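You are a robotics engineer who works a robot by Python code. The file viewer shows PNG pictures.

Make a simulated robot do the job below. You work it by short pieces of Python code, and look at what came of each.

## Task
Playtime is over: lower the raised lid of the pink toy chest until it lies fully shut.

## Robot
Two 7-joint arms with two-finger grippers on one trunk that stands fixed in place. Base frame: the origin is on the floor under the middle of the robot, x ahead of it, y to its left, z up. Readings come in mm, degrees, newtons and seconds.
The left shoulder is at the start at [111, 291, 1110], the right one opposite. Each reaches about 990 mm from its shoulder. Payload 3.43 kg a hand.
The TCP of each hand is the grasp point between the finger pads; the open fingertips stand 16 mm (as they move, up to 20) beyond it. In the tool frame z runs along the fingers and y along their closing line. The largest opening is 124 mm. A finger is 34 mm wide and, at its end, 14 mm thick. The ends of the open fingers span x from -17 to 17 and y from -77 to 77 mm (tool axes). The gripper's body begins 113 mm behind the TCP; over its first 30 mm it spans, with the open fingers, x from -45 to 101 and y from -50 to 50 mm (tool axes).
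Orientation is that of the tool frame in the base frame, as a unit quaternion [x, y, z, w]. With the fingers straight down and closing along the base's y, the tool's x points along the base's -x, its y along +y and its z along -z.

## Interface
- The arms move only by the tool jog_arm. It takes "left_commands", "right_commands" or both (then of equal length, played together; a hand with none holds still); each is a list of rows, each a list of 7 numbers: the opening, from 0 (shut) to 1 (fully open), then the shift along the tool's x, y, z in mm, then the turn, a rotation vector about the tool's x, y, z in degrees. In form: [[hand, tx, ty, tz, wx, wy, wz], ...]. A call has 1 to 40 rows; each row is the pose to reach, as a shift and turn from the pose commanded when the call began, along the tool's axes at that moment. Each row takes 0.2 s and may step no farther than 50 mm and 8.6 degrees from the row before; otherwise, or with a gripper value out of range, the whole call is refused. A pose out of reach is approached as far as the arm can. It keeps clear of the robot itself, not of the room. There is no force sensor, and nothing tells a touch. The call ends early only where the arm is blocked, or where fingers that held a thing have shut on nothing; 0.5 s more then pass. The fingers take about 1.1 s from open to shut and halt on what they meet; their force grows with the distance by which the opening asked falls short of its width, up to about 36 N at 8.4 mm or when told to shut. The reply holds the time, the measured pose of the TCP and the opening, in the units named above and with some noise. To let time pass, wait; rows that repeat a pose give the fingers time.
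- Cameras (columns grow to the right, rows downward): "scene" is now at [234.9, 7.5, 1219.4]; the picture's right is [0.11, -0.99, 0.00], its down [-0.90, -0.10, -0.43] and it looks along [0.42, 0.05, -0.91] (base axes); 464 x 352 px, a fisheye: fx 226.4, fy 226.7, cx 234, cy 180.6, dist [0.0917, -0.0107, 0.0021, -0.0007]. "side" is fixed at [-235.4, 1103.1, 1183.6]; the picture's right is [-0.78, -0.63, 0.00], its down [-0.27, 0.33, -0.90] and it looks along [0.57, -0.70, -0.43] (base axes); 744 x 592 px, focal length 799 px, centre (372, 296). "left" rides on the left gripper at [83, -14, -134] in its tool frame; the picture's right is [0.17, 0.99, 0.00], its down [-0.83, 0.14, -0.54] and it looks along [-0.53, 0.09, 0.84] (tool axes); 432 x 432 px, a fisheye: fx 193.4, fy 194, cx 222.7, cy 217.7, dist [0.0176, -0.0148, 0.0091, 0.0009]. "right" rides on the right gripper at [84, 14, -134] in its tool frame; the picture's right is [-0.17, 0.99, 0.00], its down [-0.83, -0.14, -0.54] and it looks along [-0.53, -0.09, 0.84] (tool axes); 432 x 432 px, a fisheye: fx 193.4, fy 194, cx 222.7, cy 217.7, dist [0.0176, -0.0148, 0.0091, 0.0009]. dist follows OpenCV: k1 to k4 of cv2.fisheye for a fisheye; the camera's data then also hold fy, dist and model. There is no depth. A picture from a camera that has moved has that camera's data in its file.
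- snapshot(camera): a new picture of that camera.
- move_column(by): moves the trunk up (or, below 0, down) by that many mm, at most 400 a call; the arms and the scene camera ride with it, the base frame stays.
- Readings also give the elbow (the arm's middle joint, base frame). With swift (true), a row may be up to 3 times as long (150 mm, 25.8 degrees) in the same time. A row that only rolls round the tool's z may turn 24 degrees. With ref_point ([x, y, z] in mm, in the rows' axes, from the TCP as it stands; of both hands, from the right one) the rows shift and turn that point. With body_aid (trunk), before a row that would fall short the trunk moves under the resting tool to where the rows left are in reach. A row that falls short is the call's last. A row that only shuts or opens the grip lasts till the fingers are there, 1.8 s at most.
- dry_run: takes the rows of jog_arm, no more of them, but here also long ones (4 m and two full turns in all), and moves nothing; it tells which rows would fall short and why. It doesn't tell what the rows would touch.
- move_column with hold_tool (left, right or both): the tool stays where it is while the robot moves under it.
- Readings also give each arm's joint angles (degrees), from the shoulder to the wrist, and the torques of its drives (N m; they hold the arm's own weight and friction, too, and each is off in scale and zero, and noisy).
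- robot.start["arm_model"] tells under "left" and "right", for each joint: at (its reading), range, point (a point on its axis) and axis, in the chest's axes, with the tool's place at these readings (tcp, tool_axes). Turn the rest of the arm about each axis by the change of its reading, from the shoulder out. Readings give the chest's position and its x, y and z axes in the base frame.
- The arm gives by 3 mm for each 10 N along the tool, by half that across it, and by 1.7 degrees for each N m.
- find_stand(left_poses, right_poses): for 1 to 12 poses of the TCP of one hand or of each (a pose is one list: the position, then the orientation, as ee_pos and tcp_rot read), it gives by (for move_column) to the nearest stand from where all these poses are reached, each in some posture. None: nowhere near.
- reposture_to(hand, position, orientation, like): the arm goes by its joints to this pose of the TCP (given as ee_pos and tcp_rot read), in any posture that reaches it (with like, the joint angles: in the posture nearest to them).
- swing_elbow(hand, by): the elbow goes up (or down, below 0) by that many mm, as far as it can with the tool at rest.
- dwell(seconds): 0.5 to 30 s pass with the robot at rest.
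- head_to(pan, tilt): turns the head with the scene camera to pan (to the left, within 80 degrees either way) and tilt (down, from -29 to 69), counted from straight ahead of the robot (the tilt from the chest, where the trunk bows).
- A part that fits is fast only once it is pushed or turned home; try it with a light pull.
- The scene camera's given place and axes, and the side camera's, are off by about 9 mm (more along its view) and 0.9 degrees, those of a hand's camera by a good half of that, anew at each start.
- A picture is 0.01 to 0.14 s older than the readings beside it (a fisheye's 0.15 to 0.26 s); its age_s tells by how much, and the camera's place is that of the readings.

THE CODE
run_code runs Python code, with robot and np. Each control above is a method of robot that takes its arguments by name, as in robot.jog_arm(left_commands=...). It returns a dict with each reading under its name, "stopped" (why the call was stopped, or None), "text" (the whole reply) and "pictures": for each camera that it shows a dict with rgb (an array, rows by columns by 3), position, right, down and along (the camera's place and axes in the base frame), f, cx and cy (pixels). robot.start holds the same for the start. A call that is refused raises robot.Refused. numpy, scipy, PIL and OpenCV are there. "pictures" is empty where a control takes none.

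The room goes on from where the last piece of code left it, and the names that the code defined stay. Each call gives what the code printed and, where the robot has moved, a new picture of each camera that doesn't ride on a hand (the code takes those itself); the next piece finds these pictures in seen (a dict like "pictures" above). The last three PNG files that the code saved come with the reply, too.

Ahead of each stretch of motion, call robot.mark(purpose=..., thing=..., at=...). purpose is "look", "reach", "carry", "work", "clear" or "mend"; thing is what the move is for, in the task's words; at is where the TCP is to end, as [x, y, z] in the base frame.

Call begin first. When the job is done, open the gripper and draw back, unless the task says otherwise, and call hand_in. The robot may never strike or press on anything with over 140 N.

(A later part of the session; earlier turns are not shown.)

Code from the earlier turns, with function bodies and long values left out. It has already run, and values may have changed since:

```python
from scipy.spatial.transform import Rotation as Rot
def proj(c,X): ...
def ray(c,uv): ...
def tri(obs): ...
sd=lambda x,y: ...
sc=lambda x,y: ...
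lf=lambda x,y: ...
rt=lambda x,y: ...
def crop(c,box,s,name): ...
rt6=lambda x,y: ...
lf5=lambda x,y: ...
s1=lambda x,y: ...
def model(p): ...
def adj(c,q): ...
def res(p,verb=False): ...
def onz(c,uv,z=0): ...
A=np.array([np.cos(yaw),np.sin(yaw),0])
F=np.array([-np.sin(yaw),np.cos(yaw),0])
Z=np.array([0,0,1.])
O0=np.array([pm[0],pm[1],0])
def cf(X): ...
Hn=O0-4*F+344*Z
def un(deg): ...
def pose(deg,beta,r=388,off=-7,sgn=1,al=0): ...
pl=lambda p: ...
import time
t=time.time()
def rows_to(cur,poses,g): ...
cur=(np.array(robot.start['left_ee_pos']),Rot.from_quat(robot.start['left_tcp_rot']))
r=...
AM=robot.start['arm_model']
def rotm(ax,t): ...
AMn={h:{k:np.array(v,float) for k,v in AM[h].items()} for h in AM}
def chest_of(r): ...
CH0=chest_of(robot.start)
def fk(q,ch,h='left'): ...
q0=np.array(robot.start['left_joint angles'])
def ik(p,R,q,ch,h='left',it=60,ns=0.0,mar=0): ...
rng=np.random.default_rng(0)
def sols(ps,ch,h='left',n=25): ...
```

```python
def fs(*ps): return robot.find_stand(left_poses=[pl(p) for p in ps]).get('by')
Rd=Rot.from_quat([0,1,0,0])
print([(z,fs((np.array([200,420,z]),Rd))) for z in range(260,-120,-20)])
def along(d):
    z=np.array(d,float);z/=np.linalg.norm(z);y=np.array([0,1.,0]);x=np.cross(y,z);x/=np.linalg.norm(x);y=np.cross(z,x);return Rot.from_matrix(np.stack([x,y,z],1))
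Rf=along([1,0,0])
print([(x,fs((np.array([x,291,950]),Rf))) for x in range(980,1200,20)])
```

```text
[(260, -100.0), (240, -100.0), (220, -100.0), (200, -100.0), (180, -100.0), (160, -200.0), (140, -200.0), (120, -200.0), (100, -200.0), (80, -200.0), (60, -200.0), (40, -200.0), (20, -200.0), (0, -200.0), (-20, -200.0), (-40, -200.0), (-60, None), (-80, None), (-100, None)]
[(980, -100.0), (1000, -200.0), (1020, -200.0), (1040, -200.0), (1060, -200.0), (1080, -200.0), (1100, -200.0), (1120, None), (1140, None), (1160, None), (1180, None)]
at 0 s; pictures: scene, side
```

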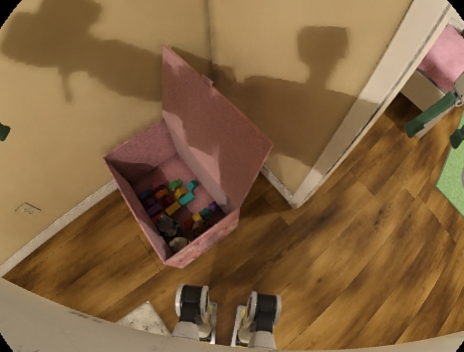

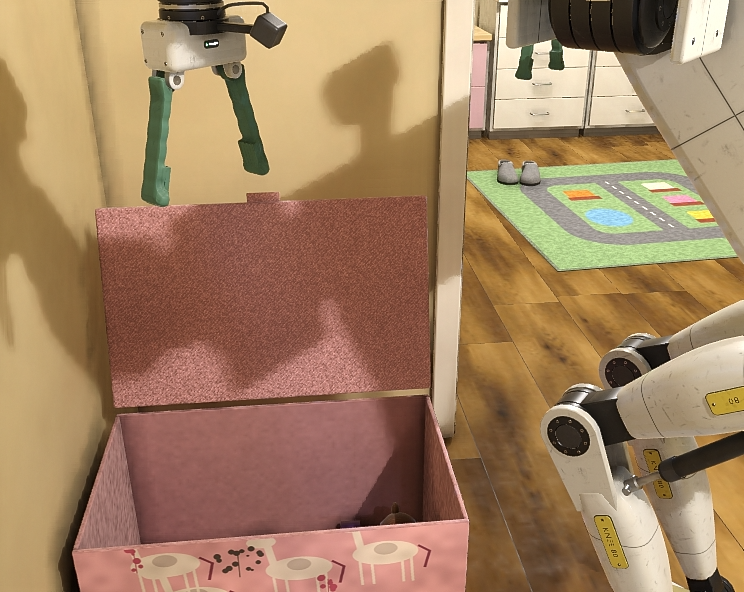

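```python
def pose2(th,phi,beta,r=394,off=-9,sgn=1,al=0,back=0):
    u,n=un(th);R=pose(phi,beta,sgn=sgn)[1]
    return Hn+r*u+off*n+al*A+back*un(phi)[0],R
for sgn in(1,-1):
 for beta in(0,15,30,45):
  for phi0 in(95,90,85,80,70):
    ps=[pose2(105,phi0,beta,sgn=sgn,back=45)]+[pose2(d,min(d,phi0),beta,sgn=sgn) for d in(105,90,75,60,45,30,15,0)]+[pose2(0,0,beta,sgn=sgn,back=50)]
    print(sgn,beta,phi0,fs(*ps),fs(*ps[:2]),fs(*ps[:2],(np.array([200,420,0]),Rd)))
```

```text
1 0 95 None None None
1 0 90 None None None
1 0 85 -200.0 -200.0 -200.0
1 0 80 -200.0 -200.0 -200.0
1 0 70 -200.0 -200.0 -200.0
1 15 95 None None None
1 15 90 -200.0 -200.0 -200.0
1 15 85 -200.0 -200.0 -200.0
1 15 80 -200.0 -200.0 -200.0
1 15 70 -200.0 -100.0 -200.0
1 30 95 None 0.0 None
1 30 90 None -200.0 -200.0
1 30 85 None -200.0 -200.0
1 30 80 None -100.0 -200.0
1 30 70 None -100.0 -200.0
1 45 95 None 0.0 None
1 45 90 None 0.0 None
1 45 85 None -100.0 None
1 45 80 None -100.0 None
1 45 70 None -100.0 -200.0
-1 0 95 None None None
-1 0 90 None None None
-1 0 85 None -100.0 None
-1 0 80 None -100.0 None
-1 0 70 -200.0 -200.0 -200.0
-1 15 95 None None None
-1 15 90 None 0.0 None
-1 15 85 None -100.0 None
-1 15 80 None -100.0 None
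-1 15 70 None -100.0 None
-1 30 95 None 0.0 None
-1 30 90 None 0.0 None
-1 30 85 None 0.0 None
-1 30 80 None -100.0 None
-1 30 70 None -100.0 None
-1 45 95 None 0.0 None
-1 45 90 None 0.0 None
-1 45 85 None -100.0 None
-1 45 80 None -100.0 None
-1 45 70 None -100.0 None
at 0 s; pictures: scene, side
```

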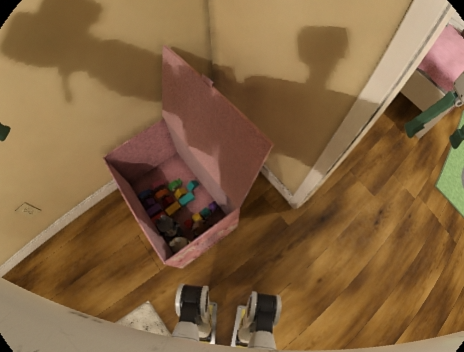

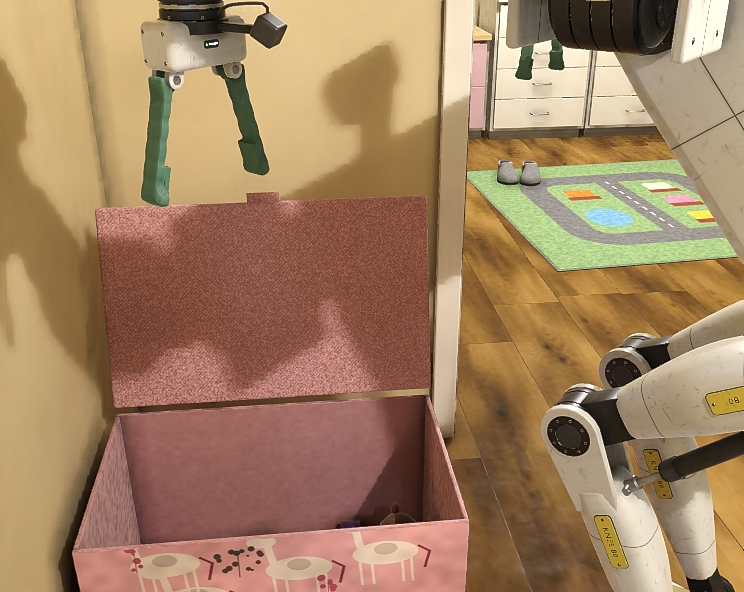

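```python
def chg(x,z,pitch): return np.array([x,0,z]),Rot.from_euler('y',pitch,degrees=True).as_matrix()
for ch in (chg(140,922,55),chg(140,922,40)):
 for beta,sgn in((15,1),(0,1),(15,-1)):
  print('beta',beta,sgn)
  for q in sols(pose2(105,82,beta,back=45,sgn=sgn),ch,n=14)[:3]:
    print(' start',q.round(0),fk(q,ch)[2][3].round(0))
    for d in range(105,-1,-5):
        q,e,a=ik(*pose2(d,min(d,82),beta,sgn=sgn),q,ch,ns=.05,it=30)
        if d%15==0 or e>2:print('    ',d,q.round(0),round(e),round(a),fk(q,ch)[2][3].round(0))
```

```text
beta 15 1
 start [ 170.    8. -106.   65.  -84.   12.   11.] [ 504.  315. 1060.]
     105 [ 166.    8. -107.   66.  -81.    9.   13.] 0 0 [ 514.  315. 1036.]
     90 [ 170.   24. -104.   92.  -84.    6.   22.] 0 0 [ 484.  421. 1052.]
     85 [ 170.   30. -103.  100.  -84.    4.   24.] 4 1 [ 471.  455. 1047.]
     80 [ 170.   36. -102.  108.  -84.    2.   27.] 3 0 [ 453.  493. 1039.]
     75 [168.  45. -98. 117. -83.  -2.  29.] 0 0 [ 425.  539. 1018.]
     60 [148.  73. -81. 137. -74. -15.  21.] 0 0 [292. 650. 919.]
     45 [118. 102. -86. 139. -23. -17. -17.] 0 0 [111. 674. 929.]
     30 [  98.  100. -107.  125.   28.    3.  -38.] 0 0 [120. 675. 926.]
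     15 [  71.   78. -104.   96.   65.   20.  -28.] 0 0 [174. 662. 800.]
     0 [ 46.  43. -58.  43.  75.  54.  -2.] 0 0 [123. 532. 606.]
beta 0 1
 start [ 170.    6. -113.   50.  -83.   32.   -2.] [ 507.  302. 1056.]
     105 [ 166.    7. -112.   53.  -79.   28.    1.] 0 0 [ 516.  309. 1032.]
     90 [ 169.   26. -104.   81.  -82.   20.   10.] 0 0 [ 483.  434. 1042.]
     75 [164.  48. -94. 107. -81.  12.  15.] 0 0 [416. 558. 996.]
     60 [144.  76. -77. 126. -70.   4.   7.] 0 0 [275. 657. 911.]
     45 [118. 100. -80. 129. -31.   7. -17.] 0 0 [124. 676. 926.]
     30 [100. 100. -99. 116.  11.  22. -33.] 0 0 [122. 675. 927.]
     15 [  76.   79. -102.   87.   56.   37.  -21.] 0 0 [182. 663. 808.]
     0 [ 50.  40. -42.  33.  59.  84.  -7.] 0 0 [151. 520. 594.]
beta 15 -1
beta 15 1
beta 0 1
 start [ 157.    7. -118.   56.  -77.   36.    3.] [ 505.  309. 1073.]
     105 [ 153.    8. -117.   57.  -74.   31.    5.] 0 0 [ 515.  314. 1047.]
     90 [ 157.   26. -110.   84.  -77.   23.   13.] 0 0 [ 481.  434. 1060.]
     75 [ 154.   48. -102.  109.  -76.   13.   17.] 0 0 [ 412.  558. 1018.]
     60 [138.  77. -88. 127. -67.   4.   7.] 0 0 [273. 658. 926.]
     45 [113. 100. -90. 129. -33.   6. -18.] 0 0 [122. 676. 919.]
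     30 [  94.  100. -107.  116.   10.   22.  -34.] 0 0 [119. 675. 925.]
     15 [  64.   79. -107.   86.   58.   37.  -21.] 0 0 [190. 662. 808.]
     0 [ 35.  39. -41.  32.  57.  85.  -8.] 0 0 [154. 517. 596.]
 start [162. -23. 136.  54.  79.  34. 110.] [ 477.  161. 1080.]
     105 [161. -23. 144.  60.  66.  37. 101.] 0 0 [ 477.  158. 1076.]
     95 [170. -23. 147.  79.  60.  35.  87.] 3 1 [ 449.  157. 1121.]
     90 [170. -23. 142.  83.  64.  33.  84.] 10 2 [ 449.  159. 1122.]
     85 [170. -23. 138.  88.  67.  30.  79.] 14 3 [ 448.  160. 1124.]
     80 [170. -23. 134.  95.  69.  25.  71.] 16 3 [ 448.  162. 1126.]
     75 [170. -23. 129. 106.  71.  17.  61.] 13 3 [ 447.  164. 1127.]
     60 [166. -11. 122. 126.  78.   2.  29.] 0 0 [ 475.  243. 1120.]
     45 [161.  21. 128. 128.  79.   1.  -2.] 0 0 [ 465.  451. 1075.]
     30 [151.  54. 144. 112.  75.  11. -17.] 0 0 [363. 612. 962.]
     25 [128.  47. 147. 103.  84.   4. -13.] 18 2 [405. 583. 873.]
     20 [127.  48. 147. 101.  84.   6. -13.] 42 8 [397. 590. 869.]
     15 [126.  49. 147.  99.  84.   6. -13.] 67 14 [393. 592. 864.]
     10 [125.  49. 147.  98.  84.   7. -12.] 97 19 [389. 595. 862.]
     5 [137.  54. 147. 105.  84.  10. -18.] 95 38 [367. 614. 908.]
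     0 [170. 111. 147.  95.  48.  43. -34.] 200 22 [ 55. 644. 790.]
beta 15 -1
at 0 s; pictures: none, as the robot has not moved
```

```python
robot.mark(purpose='reach',thing='lid of the pink toy chest',at=[797,148,728])
r=robot.move_column(by=-200)
print(r['text']);last=r
```

```text
time_s: 3.0
left_ee_pos: [418.4, 572.8, 735.9]
left_tcp_rot: [-0.001, 1.0, 0.0, 0.003]
left_gripper_width: 123.8
left_joint angles: [65.7, 121.6, -14.1, 125.4, -76.9, 28.0, 119.6]
left_joint torques: [3.55, 22.8, 12.04, -5.38, 0.06, -0.11, 0.07]
left_elbow: [138.7, 622.7, 1090.0]
right_ee_pos: [539.1, -401.5, 707.3]
right_tcp_rot: [0.001, 1.0, 0.0, 0.001]
right_gripper_width: 124.0
right_joint angles: [18.6, 131.6, 31.2, 125.1, -64.2, 26.0, 152.7]
right_joint torques: [14.89, 10.81, 7.11, -4.48, 0.01, -0.09, -0.05]
right_elbow: [322.4, -568.0, 1117.3]
trunk travel left (down, up): [-59.0, 532.0]
chest position: [156.3, -0.6, 910.3]
chest axes: [[0.6812, -0.0001, -0.7321], [0.0001, 1.0, -0.0001], [0.7321, 0.0, 0.6812]]
head pan, tilt: [6.6, 64.8]
at 3 s; pictures: scene, side
```

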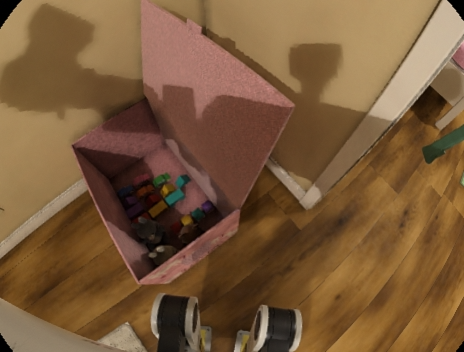

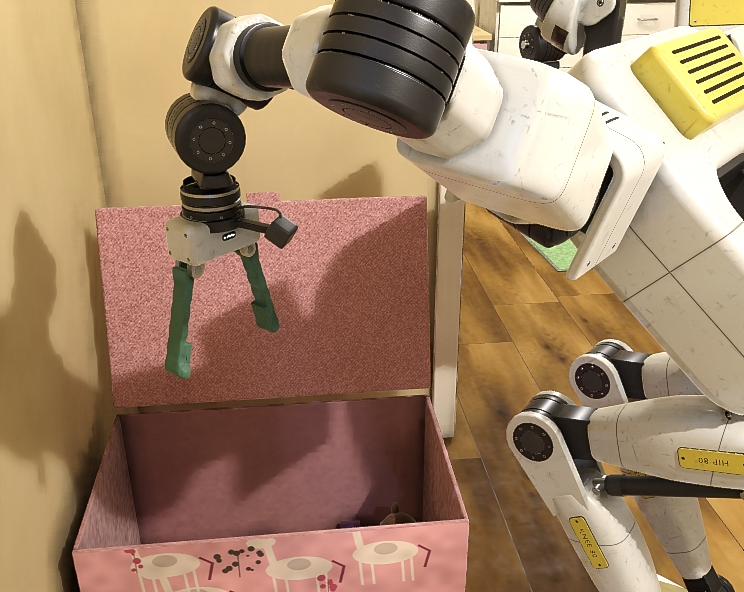

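```python
S1=seen['scene'];SD1=seen['side']
L1=robot.snapshot(camera='left')['pictures']['left'];R1=robot.snapshot(camera='right')['pictures']['right']
crop(L1,(0,0,432,432),3,'a.png');crop(R1,(232,60,432,400),4,'b.png');crop(S1,(60,0,330,300),4,'c.png')
CH1=chest_of(last)
cur=(np.array(last['left_ee_pos']),Rot.from_quat(last['left_tcp_rot']))
def interp(p0,p1,n,lift=0,ease=True):
    rv=(p0[1].inv()*p1[1]).as_rotvec();out=[]
    for i in range(1,n+1):
        t=i/n
        s_=(0.5*t+0.5*(3*t*t-2*t**3)) if ease else t
        out.append((p0[0]+(p1[0]-p0[0])*s_+np.array(lift)*4*s_*(1-s_),p0[1]*Rot.from_rotvec(rv*s_)))
    return out
for beta in(0,10,20):
  for phi0 in(90,85,80,75):
    pre=pose2(105,phi0,beta,back=50)
    ps=interp(cur,pre,12,lift=[0,0,10])+[pose2(d,min(d,phi0),beta) for d in np.arange(105,-1,-7.5)]+[pose2(0,0,beta,back=50)]
    r=robot.dry_run(left_commands=rows_to(cur,ps,.5));print(beta,phi0,len(ps),r['text'])
```

```text
0 90 28 left hand would fall short: row 8, 9, 10, 11, 12, 13, 14, 15, 16 (row 8: joint 2, 5 at its end (1 is at the shoulder); short by 30.0 mm and 7.0 degrees; another posture of the arm reaches the last pose; with body_aid the robot looks for a place from which the rows are in reach)
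0 85 28 left hand would fall short: row 9, 10, 11, 12, 13, 14, 15, 16 (row 9: joint 2, 5 at its end (1 is at the shoulder); short by 54.0 mm and 12.0 degrees; another posture of the arm reaches the last pose; with body_aid the robot looks for a place from which the rows are in reach)
0 80 28 left hand would fall short: row 9, 10, 11, 12, 13, 14, 15 (row 9: joint 2, 5 at its end (1 is at the shoulder); short by 19.0 mm and 4.0 degrees; another posture of the arm reaches the last pose; with body_aid the robot looks for a place from which the rows are in reach)
0 75 28 left hand would fall short: row 10, 11, 12, 13, 14, 15 (row 10: joint 2, 5 at its end (1 is at the shoulder); short by 32.0 mm and 8.0 degrees; another posture of the arm reaches the last pose; with body_aid the robot looks for a place from which the rows are in reach)
10 90 28 left hand would fall short: row 8, 9, 10, 11, 12, 13, 14, 15, 16 (row 8: joint 2, 5 at its end (1 is at the shoulder); short by 60.0 mm and 14.0 degrees; another posture of the arm reaches the last pose; with body_aid the robot looks for a place from which the rows are in reach)
10 85 28 left hand would fall short: row 8, 9, 10, 11, 12, 13, 14, 15, 16 (row 8: joint 2, 5 at its end (1 is at the shoulder); short by 30.0 mm and 7.0 degrees; another posture of the arm reaches the last pose; with body_aid the robot looks for a place from which the rows are in reach)
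10 80 28 left hand would fall short: row 9, 10, 11, 12, 13, 14, 15, 16 (row 9: joint 2, 5 at its end (1 is at the shoulder); short by 53.0 mm and 12.0 degrees; another posture of the arm reaches the last pose; with body_aid the robot looks for a place from which the rows are in reach)
10 75 28 left hand would fall short: row 9, 10, 11, 12, 13, 14, 15 (row 9: joint 2, 5 at its end (1 is at the shoulder); short by 16.0 mm and 4.0 degrees; another posture of the arm reaches the last pose; with body_aid the robot looks for a place from which the rows are in reach)
20 90 28 left hand would fall short: row 7, 8, 9, 10, 11, 12, 13, 14, 15, 16, 20, 21, 22, 23, 24, 25 (row 7: joint 2, 5 at its end (1 is at the shoulder); short by 36.0 mm and 8.0 degrees; another posture of the arm reaches the last pose; with body_aid the robot looks for a place from which the rows are in reach)
20 85 28 left hand would fall short: row 7, 8, 9, 10, 11, 12, 13, 14, 15, 16, 20, 21, 22, 23, 24, 25 (row 7: joint 2, 5 at its end (1 is at the shoulder); short by 12.0 mm and 2.0 degrees; another posture of the arm reaches the last pose; with body_aid the robot looks for a place from which the rows are in reach)
20 80 28 left hand would fall short: row 8, 9, 10, 11, 12, 13, 14, 15, 16, 20, 21, 22, 23, 24, 25 (row 8: joint 2, 5 at its end (1 is at the shoulder); short by 45.0 mm and 11.0 degrees; another posture of the arm reaches the last pose; with body_aid the robot looks for a place from which the rows are in reach)
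20 75 28 left hand would fall short: row 8, 9, 10, 11, 12, 13, 14, 15, 20, 21, 22, 23, 24, 25 (row 8: joint 2, 5 at its end (1 is at the shoulder); short by 16.0 mm and 4.0 degrees; another posture of the arm reaches the last pose; with body_aid the robot looks for a place from which the rows are in reach)
at 3 s; pictures: scene, side, a.png, b.png, c.png
```

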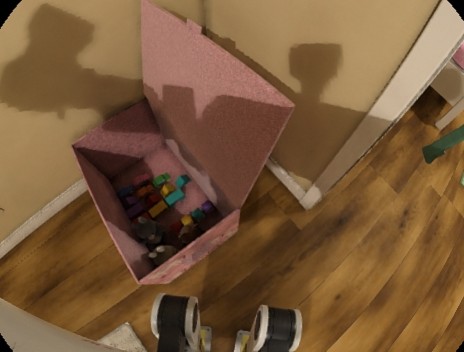

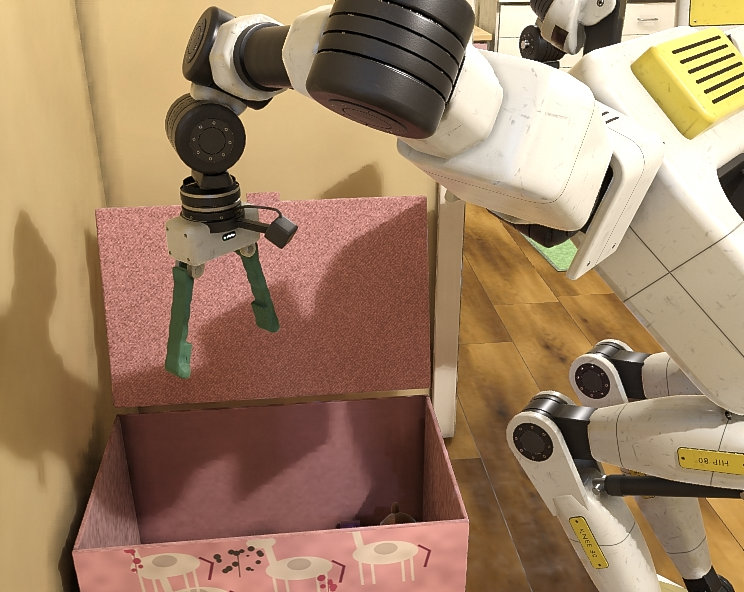

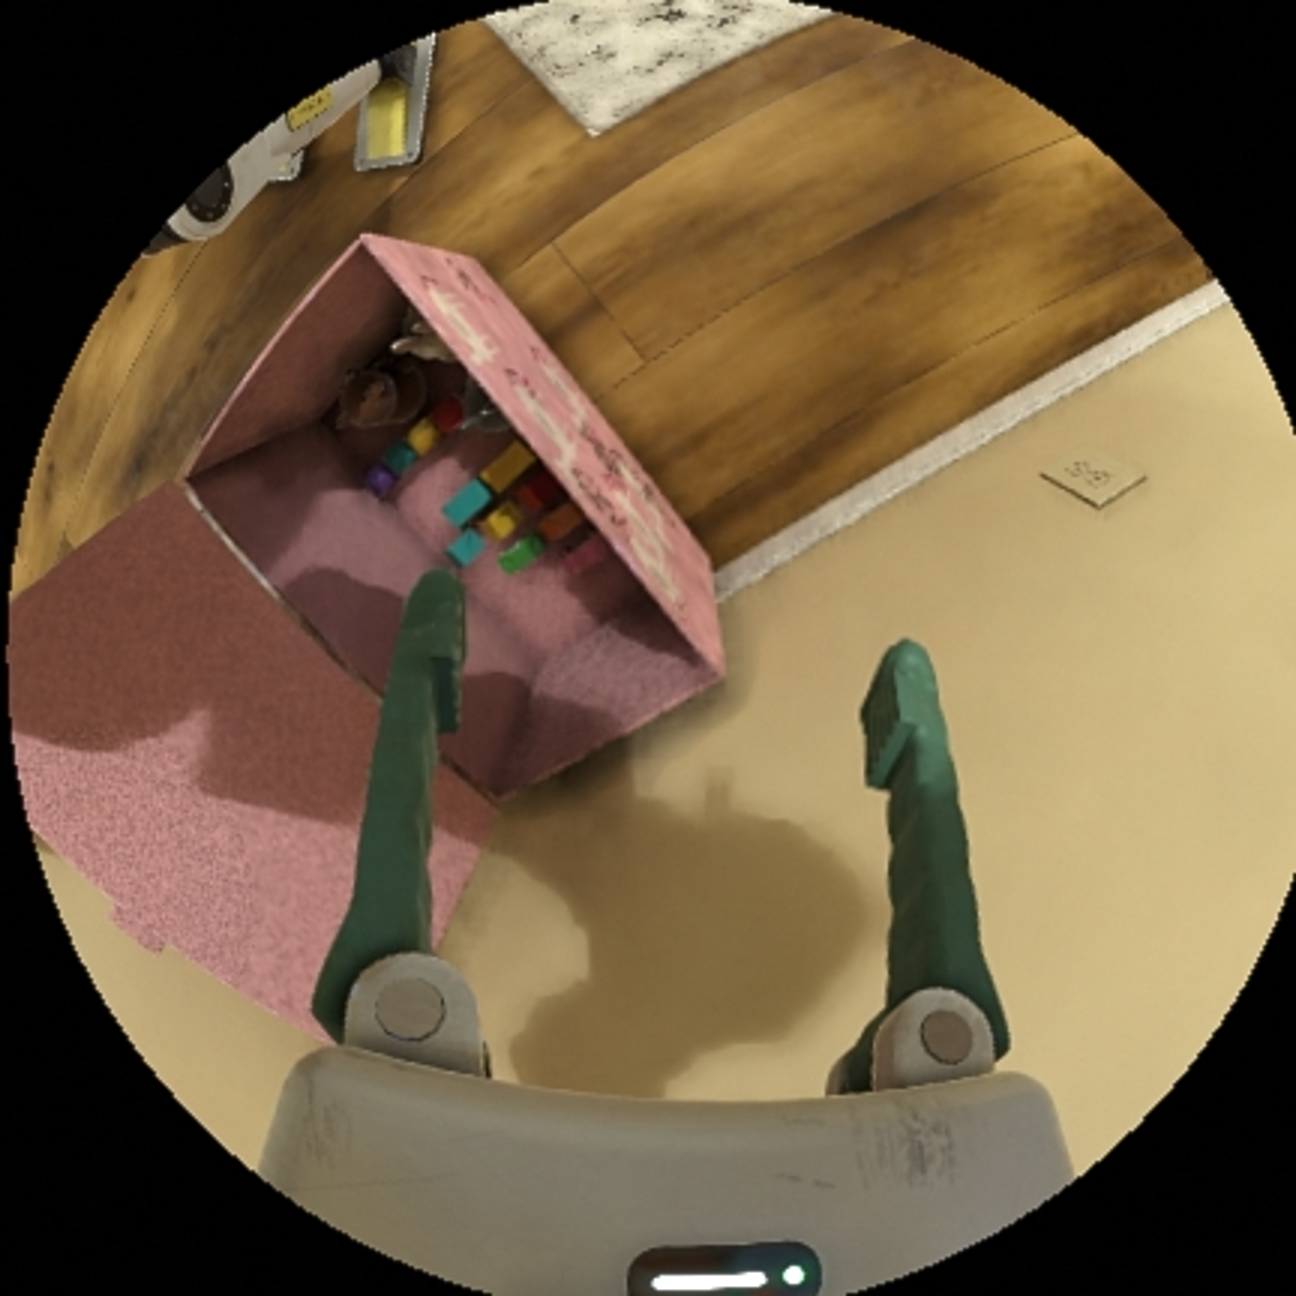

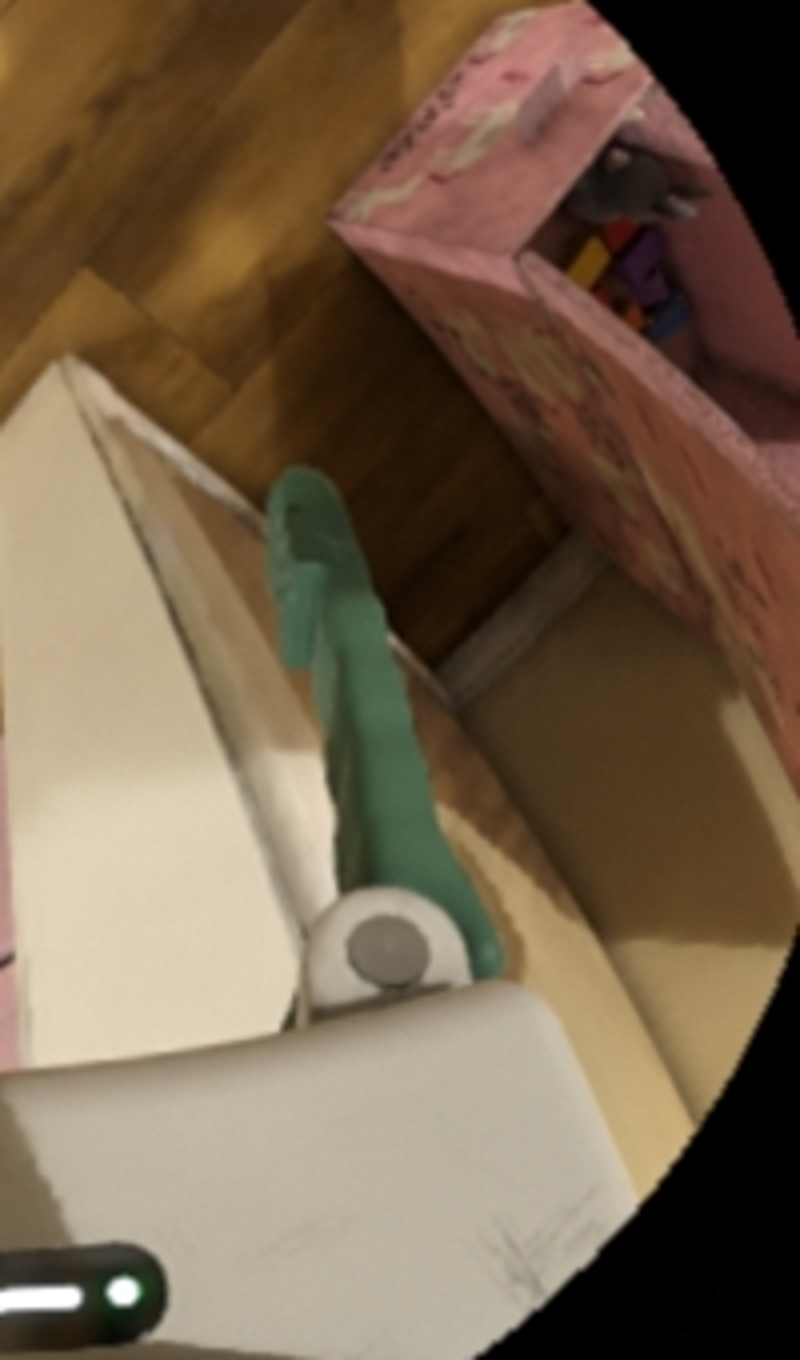

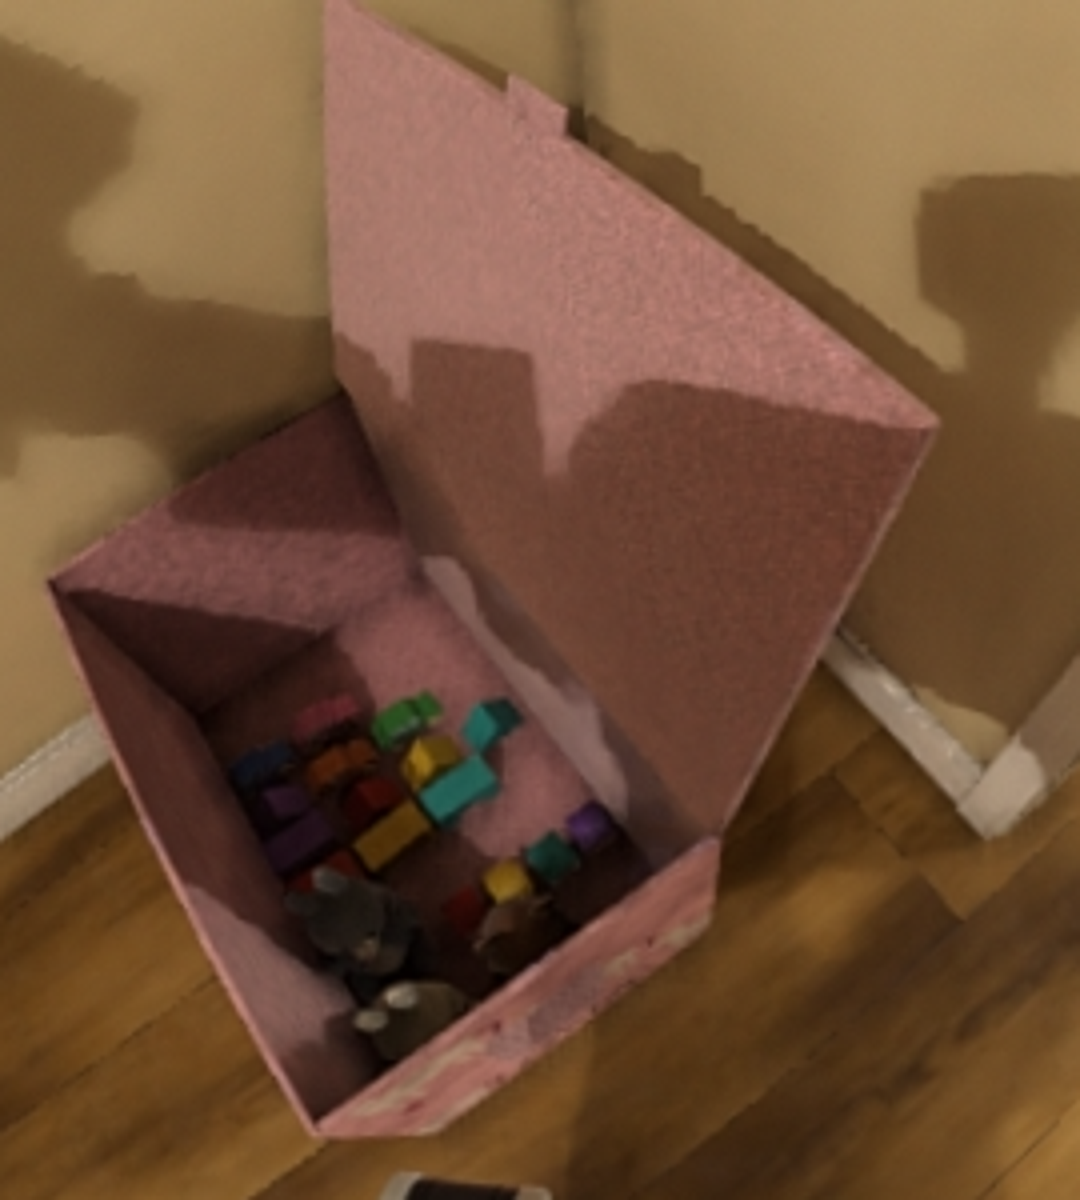

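```python
q1=np.array(last['left_joint angles'])
for beta,phi0 in((0,80),(5,80),(0,85)):
  pre=pose2(105,phi0,beta,back=50)
  q,e,a=ik(*pre,[160,8,-110,60,-78,30,0],CH1,ns=.1);print(beta,phi0,q,e,a)
  qq=q.copy()
  for d in range(105,-1,-5):
        qq,e,a=ik(*pose2(d,min(d,phi0),beta),qq,CH1,ns=.05,it=30)
        if d%15==0 or e>2:print('    ',d,qq.round(0),round(e),round(a),fk(qq,CH1)[2][3].round(0))
pre=pose2(105,80,0,back=50)
qg,e,a=ik(*pre,[160,8,-110,60,-78,30,0],CH1,ns=.1)
jl=[]
for t in np.linspace(0,1,13):
    p,R,pts,_=fk(q1+(qg-q1)*t,CH1);print(round(t,2),cf(p).round(0),'wrist',cf(pts[5]).round(0),'elb',cf(pts[3]).round(0),(R[:,2]@np.stack([A,F,Z],1)).round(2))
    jl.append((p,Rot.from_matrix(R)))
arc=[pose2(d,min(d,80),0) for d in np.arange(105,-1,-7.5)]+[pose2(0,0,0,back=50)]
print(robot.dry_run(left_commands=rows_to(cur,jl[1:]+arc,.5))['text'])
```

```text
0 80 [ 165.29   12.12 -111.25   63.03  -78.88   30.42    6.28] 0.0012437094096571946 0.0003017165839854207
     105 [ 160.   13. -110.   65.  -76.   26.    8.] 0 0 [ 525.  345. 1037.]
     90 [ 163.   30. -104.   89.  -79.   20.   15.] 0 0 [ 487.  455. 1041.]
     75 [161.  50. -97. 111. -80.  14.  18.] 0 0 [ 421.  564. 1000.]
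     60 [142.  78. -81. 129. -70.   5.   9.] 0 0 [279. 661. 910.]
     45 [117. 103. -85. 132. -33.   7. -17.] 0 0 [120. 673. 917.]
     30 [ 100.  103. -106.  119.    9.   23.  -35.] 0 0 [118. 672. 925.]
     15 [  72.   81. -109.   90.   59.   37.  -22.] 0 0 [198. 666. 810.]
     0 [ 39.  41. -43.  37.  64.  82.  -3.] 0 0 [152. 529. 592.]
5 80 [ 165.51   12.48 -109.35   67.23  -79.63   24.02    9.94] 0.0008104718704862293 0.0001972003016028488
     105 [ 161.   13. -109.   69.  -77.   20.   12.] 0 0 [ 524.  346. 1039.]
     90 [ 164.   29. -104.   92.  -80.   15.   19.] 0 0 [ 488.  451. 1045.]
     75 [161.  49. -98. 115. -81.   9.  23.] 0 0 [ 424.  560. 1006.]
     60 [143.  78. -82. 133. -71.  -1.  13.] 0 0 [281. 660. 912.]
     45 [117. 104. -86. 135. -31.  -0. -16.] 0 0 [112. 671. 919.]
     30 [  99.  104. -109.  122.   14.   17.  -36.] 0 0 [113. 671. 927.]
     15 [  70.   81. -110.   92.   62.   31.  -24.] 0 0 [195. 666. 809.]
     0 [ 38.  42. -47.  39.  71.  72.   1.] 0 0 [143. 530. 594.]
0 85 [ 166.98    3.75 -121.96   53.34  -79.66   41.11    1.43] 0.004028548783118647 0.0010017905854270228
     105 [ 162.    6. -119.   57.  -77.   35.    5.] 0 0 [ 526.  302. 1046.]
     90 [ 165.   25. -110.   84.  -80.   25.   13.] 0 0 [ 494.  424. 1058.]
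     75 [161.  50. -98. 111. -80.  14.  18.] 0 0 [ 421.  564. 1002.]
     60 [142.  78. -81. 129. -70.   5.   9.] 0 0 [279. 661. 910.]
     45 [117. 103. -85. 132. -33.   7. -17.] 0 0 [120. 673. 917.]
     30 [ 100.  103. -106.  119.    9.   23.  -35.] 0 0 [117. 672. 925.]
     15 [  72.   81. -109.   90.   59.   37.  -22.] 0 0 [198. 666. 810.]
     0 [ 39.  41. -43.  37.  64.  82.  -3.] 0 0 [152. 529. 592.]
0.0 [ 30. 475. 736.] wrist [ 30. 476. 981.] elb [-134.  709. 1090.] [ 0. -0. -1.]
0.08 [ 40. 454. 705.] wrist [ 59. 495. 946.] elb [-116.  730. 1030.] [-0.08 -0.17 -0.98]
0.17 [ 47. 418. 674.] wrist [ 86. 494. 904.] elb [-92. 732. 971.] [-0.16 -0.31 -0.94]
0.25 [ 50. 369. 648.] wrist [109. 471. 863.] elb [-64. 715. 919.] [-0.24 -0.41 -0.88]
0.33 [ 48. 311. 630.] wrist [127. 427. 830.] elb [-35. 680. 878.] [-0.32 -0.48 -0.82]
0.42 [ 41. 247. 620.] wrist [139. 368. 809.] elb [ -6. 632. 853.] [-0.4  -0.5  -0.77]
0.5 [ 29. 182. 620.] wrist [142. 299. 803.] elb [ 18. 573. 844.] [-0.46 -0.48 -0.75]
0.58 [ 15. 120. 627.] wrist [136. 226. 811.] elb [ 35. 509. 853.] [-0.5  -0.43 -0.75]
0.67 [  1.  65. 640.] wrist [122. 156. 833.] elb [ 41. 445. 878.] [-0.49 -0.37 -0.79]
0.75 [ -9.  16. 660.] wrist [100.  91. 866.] elb [ 35. 383. 916.] [-0.45 -0.3  -0.84]
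0.83 [-13. -25. 687.] wrist [ 72.  35. 909.] elb [ 16. 328. 963.] [-0.35 -0.24 -0.91]
0.92 [ -9. -59. 725.] wrist [ 38. -11. 960.] elb [ -18.  282. 1015.] [-0.2  -0.2  -0.96]
1.0 [ -0. -89. 776.] wrist [   0.  -46. 1017.] elb [ -65.  245. 1066.] [ 0.   -0.17 -0.98]
left hand would fall short: row 10, 11, 12, 13, 14, 15 (row 10: joint 2 at its end (1 is at the shoulder); short by 17.0 mm and 5.0 degrees; another posture of the arm reaches the last pose; with body_aid the robot looks for a place from which the rows are in reach)
at 3 s; pictures: scene, side
```

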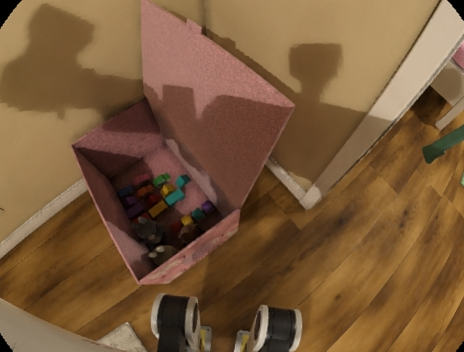

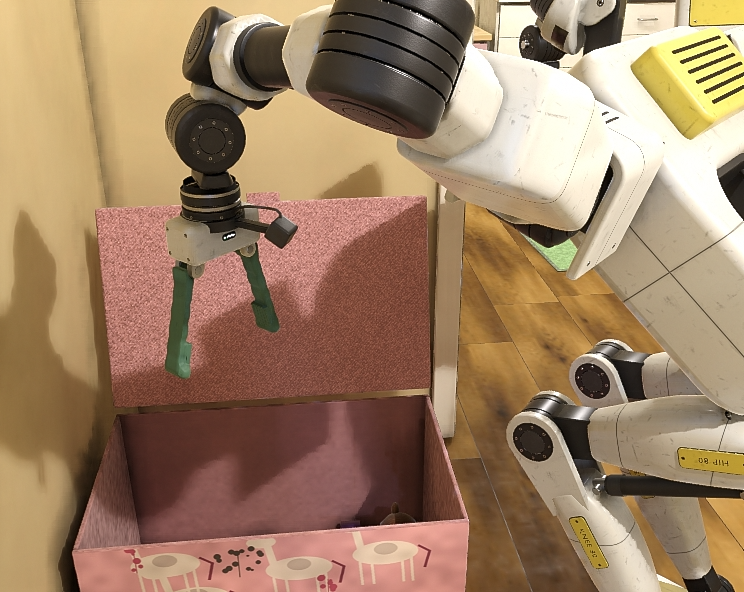

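```python
def cpose(a,f,z,phi,beta=0): return O0+a*A+f*F+z*Z,pose(phi,beta)[1]
for via in [(0,270,620,45),(0,330,560,30),(0,250,720,30),(0,250,740,10),(50,300,700,30),(0,200,720,45),(0,100,740,30),(0,350,450,20)]:
    v=cpose(*via)
    ps=interp(cur,v,6,ease=False)+interp(v,pre,8,ease=False)+arc
    print(via,robot.dry_run(left_commands=rows_to(cur,ps,.5))['text'][:170])
for tgt in [(0,60,720,65),(0,40,730,70),(0,80,700,65),(0,30,750,65),(0,20,760,60)]:
    v=cpose(*tgt);qv,e,a=ik(*v,[155,30,-100,90,-75,15,15],CH1,ns=.05)
    tr=np.array([cf(fk(q1+(qv-q1)*t,CH1)[0]) for t in np.linspace(0,1,11)])
    print(tgt,qv.round(0),round(e,1),'minz',tr[:,2].min().round(0),'max a',tr[:,0].max().round(0))
```

```text
(0, 270, 620, 45) every row is in reach
(0, 330, 560, 30) left hand would fall short: row 3, 4 (row 3: joint 4 at its end (1 is at the shoulder); short by 37.0 mm and 23.0 degrees; another posture of the arm reaches the last pos
(0, 250, 720, 30) left hand would fall short: row 3, 4, 5, 13, 14, 15, 16, 17 (row 3: joint 4 at its end (1 is at the shoulder); short by 33.0 mm and 21.0 degrees; another posture of the a
(0, 250, 740, 10) left hand would fall short: row 2, 3, 4, 5, 6, 7, 8, 9, 13, 14, 15, 16, 17 (row 2: joint 2, 4 at its end (1 is at the shoulder); short by 17.0 mm and 10.0 degrees; anothe
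(50, 300, 700, 30) every row is in reach
(0, 200, 720, 45) every row is in reach
(0, 100, 740, 30) left hand would fall short: row 3, 4, 13, 14, 15, 16, 17 (row 3: joint 4 at its end (1 is at the shoulder); short by 48.0 mm and 18.0 degrees; another posture of the arm 
(0, 350, 450, 20) left hand would fall short: row 2, 3 (row 2: joint 4 at its end (1 is at the shoulder); short by 15.0 mm and 7.0 degrees; another posture of the arm reaches the last pose
(0, 60, 720, 65) [152.  51. -89. 111. -74.   7.  18.] 0.0 minz 649.0 max a 40.0
(0, 40, 730, 70) [157.  44. -93. 104. -77.  10.  18.] 0.0 minz 646.0 max a 40.0
(0, 80, 700, 65) [150.  55. -89. 115. -73.   5.  17.] 0.0 minz 644.0 max a 38.0
(0, 30, 750, 65) [156.  46. -90. 106. -75.   9.  18.] 0.0 minz 657.0 max a 44.0
(0, 20, 760, 60) [153.  48. -86. 107. -73.   7.  18.] 0.0 minz 663.0 max a 49.0
at 3 s; pictures: scene, side
```

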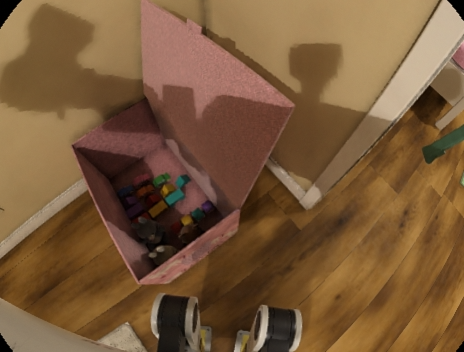

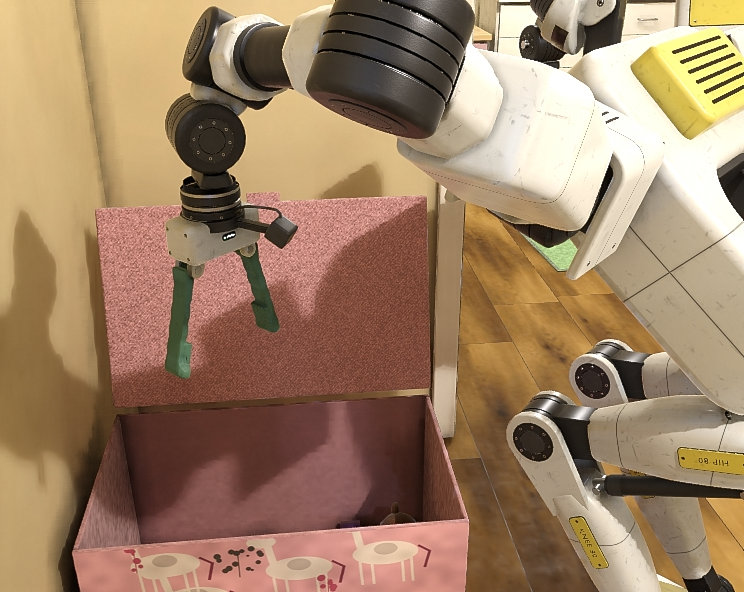

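```python
def resample(fn,dp=45,da=8.2,N=400,ease=True):
    ts=np.linspace(0,1,N+1);ps=[fn(t) for t in ts]
    c=np.r_[0,np.cumsum([max(np.linalg.norm(b[0]-a[0])/dp,np.degrees((a[1].inv()*b[1]).magnitude())/da) for a,b in zip(ps,ps[1:])])]
    if ease:
        n=int(np.ceil(c[-1]-1.65));w=np.r_[.6,np.ones(max(n,0)),.7,.35]
    else: w=np.ones(int(np.ceil(c[-1])))
    return [fn(t) for t in np.interp(np.cumsum(w)/w.sum()*c[-1],c,ts)]
c0=cf(cur[0]);rv0=(pose(90,0)[1].inv()*cur[1]).as_rotvec()
def appr(dip,phi0,rollend,back=48):
    pre=pose2(105,phi0,0,back=back);c1=cf(pre[0])
    def fn(t):
        c=c0+(c1-c0)*t
        x=np.clip((t-.45)/.5,0,1)
        c[2]=c0[2]+(c1[2]-c0[2])*(3*x*x-2*x**3)
        phi=90+(phi0-90)*t-dip*np.sin(np.pi*t)
        k=1-min(t/rollend,1)
        return O0+c[0]*A+c[1]*F+c[2]*Z,pose(phi,0)[1]*Rot.from_rotvec(rv0*k**1.3)
    return resample(fn)
for phi0 in(80,85):
 for dip in(20,25,30,35,40,45):
  for re in(.7,1):
    ps=appr(dip,phi0,re);arc=[pose2(d,min(d,phi0),0) for d in (105,95,phi0,70,60,50,40,30,20,10,0)]+[pose2(0,0,0,back=50)]
    print(phi0,dip,re,len(ps),robot.dry_run(left_commands=rows_to(cur,ps+arc,.5))['text'][:150])
```

```text
80 20 0.7 23 left hand would fall short: row 21, 22, 23, 24, 25, 26 (row 21: joint 2, 5 at its end (1 is at the shoulder); short by 35.0 mm and 3.0 degrees; anothe
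80 20 1 19 left hand would fall short: row 17, 18, 19, 20, 21, 22 (row 17: joint 2, 5 at its end (1 is at the shoulder); short by 32.0 mm and 6.0 degrees; anothe
80 25 0.7 23 left hand would fall short: row 21, 22, 23, 24, 25, 26 (row 21: joint 2 at its end (1 is at the shoulder); short by 28.0 mm and 3.0 degrees; another p
80 25 1 20 left hand would fall short: row 18, 19, 20, 21, 22, 23 (row 18: joint 2 at its end (1 is at the shoulder); short by 27.0 mm and 5.0 degrees; another p
80 30 0.7 23 left hand would fall short: row 21, 22, 23, 24, 25, 26 (row 21: joint 2 at its end (1 is at the shoulder); short by 21.0 mm and 3.0 degrees; another p
80 30 1 20 left hand would fall short: row 18, 19, 20, 21, 22, 23 (row 18: joint 2 at its end (1 is at the shoulder); short by 23.0 mm and 6.0 degrees; another p
80 35 0.7 23 left hand would fall short: row 21, 22, 23, 24, 25, 26 (row 21: joint 2 at its end (1 is at the shoulder); short by 15.0 mm and 2.0 degrees; another p
80 35 1 21 left hand would fall short: row 19, 20, 21, 22, 23, 24 (row 19: joint 2 at its end (1 is at the shoulder); short by 22.0 mm and 6.0 degrees; another p
80 40 0.7 24 every row is in reach
80 40 1 22 every row is in reach
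80 45 0.7 24 every row is in reach
80 45 1 22 every row is in reach
85 20 0.7 23 left hand would fall short: row 20, 21, 22, 23, 24, 25, 26 (row 20: joint 2, 5 at its end (1 is at the shoulder); short by 11.0 mm and 1.0 degrees; an
85 20 1 19 left hand would fall short: row 16, 17, 18, 19, 20, 21, 22 (row 16: joint 2, 5 at its end (1 is at the shoulder); short by 8.0 mm and 2.0 degrees; ano
85 25 0.7 23 left hand would fall short: row 21, 22, 23, 24, 25, 26 (row 21: joint 2, 5 at its end (1 is at the shoulder); short by 45.0 mm and 5.0 degrees; anothe
85 25 1 20 left hand would fall short: row 17, 18, 19, 20, 21, 22, 23 (row 17: joint 2 at its end (1 is at the shoulder); short by 6.0 mm and 1.0 degrees; anothe
85 30 0.7 23 left hand would fall short: row 21, 22, 23, 24, 25, 26 (row 21: joint 2 at its end (1 is at the shoulder); short by 39.0 mm and 6.0 degrees; another p
85 30 1 20 left hand would fall short: row 18, 19, 20, 21, 22, 23 (row 18: joint 2, 5 at its end (1 is at the shoulder); short by 39.0 mm and 9.0 degrees; anothe
85 35 0.7 23 left hand would fall short: row 21, 22, 23, 24, 25, 26 (row 21: joint 2 at its end (1 is at the shoulder); short by 31.0 mm and 6.0 degrees; another p
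85 35 1 21 left hand would fall short: row 18, 19, 20, 21, 22, 23, 24 (row 18: joint 2 at its end (1 is at the shoulder); short by 3.0 mm and 1.0 degrees; anothe
85 40 0.7 24 every row is in reach
85 40 1 22 every row is in reach
85 45 0.7 24 every row is in reach
85 45 1 22 every row is in reach
at 3 s; pictures: scene, side
```

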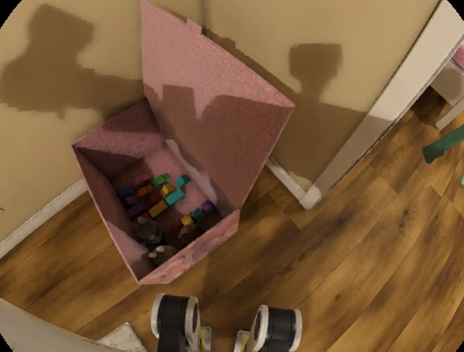

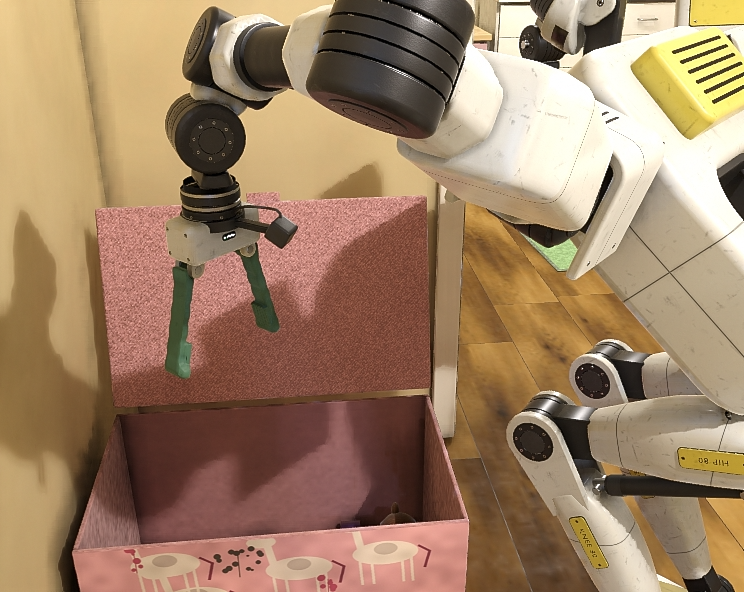

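```python
ps=appr(45,85,1,back=48)
for p,R in ps[-7:]: print(cf(p).round(0),[cf(p+R.apply([0,y,20])).round(0) for y in(-42,42)])
g=np.clip(np.linspace(1,.2,len(ps)),.45,1)
robot.mark(purpose='reach',thing='lid of the pink toy chest',at=[797,148,728])
r=robot.jog_arm(left_commands=rows_to(cur,ps,g));print(r['text']);last=r
cmd=ps[-1];print(cmd[0],cmd[1].as_quat())
L2=robot.snapshot(camera='left')['pictures']['left'];crop(L2,(0,0,432,432),3,'a.png')
SD2=robot.snapshot(camera='side')['pictures']['side'];crop(SD2,(190,100,340,230),8,'b.png')
S2=robot.snapshot(camera='scene')['pictures']['scene'];crop(S2,(140,0,260,70),10,'c.png')
```

```text
[  8.  60. 759.] [array([ -9.,  78., 720.]), array([ 26.,  18., 766.])]
[  7.  29. 765.] [array([ -7.,  52., 727.]), array([ 20., -15., 769.])]
[  5.  -1. 770.] [array([ -4.,  27., 734.]), array([ 14., -46., 770.])]
[  3. -30. 773.] [array([ -2.,   2., 740.]), array([  9., -76., 768.])]
[  2. -60. 775.] [array([ -1., -24., 746.]), array([   4., -105.,  765.])]
[  1. -82. 775.] [array([  0., -43., 749.]), array([   1., -126.,  761.])]
[ -0. -93. 775.] [array([ -0., -53., 751.]), array([  -0., -137.,  758.])]
time_s: 8.1
left_ee_pos: [797.7, 147.8, 772.6]
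left_tcp_rot: [0.924, 0.381, 0.011, 0.041]
left_gripper_width: 54.7
left_joint angles: [164.7, 3.8, -117.8, 50.6, -83.7, 37.9, -1.7]
left_joint torques: [22.43, 4.41, 8.57, -5.78, 0.09, -0.14, 0.11]
left_elbow: [520.4, 289.2, 1059.9]
right_ee_pos: [541.3, -400.0, 706.2]
right_tcp_rot: [0.001, 1.0, -0.001, 0.0]
right_gripper_width: 124.0
right_joint angles: [18.4, 131.7, 31.2, 125.0, -64.1, 25.9, 152.7]
right_joint torques: [15.7, 9.58, 6.83, -4.09, -0.11, 0.05, -0.07]
right_elbow: [326.1, -564.7, 1114.2]
left joints allow a turn about the tool's z of: [180.0, -170.0]
trunk travel left (down, up): [-59.0, 532.0]
chest position: [156.2, -0.3, 910.8]
chest axes: [[0.6814, -0.0005, -0.732], [0.0001, 1.0, -0.0005], [0.732, 0.0002, 0.6814]]
head pan, tilt: [6.6, 64.8]
[797.13 147.53 774.72] [0.92 0.38 0.02 0.04]
at 8 s; pictures: scene, side, a.png, b.png, c.png
```

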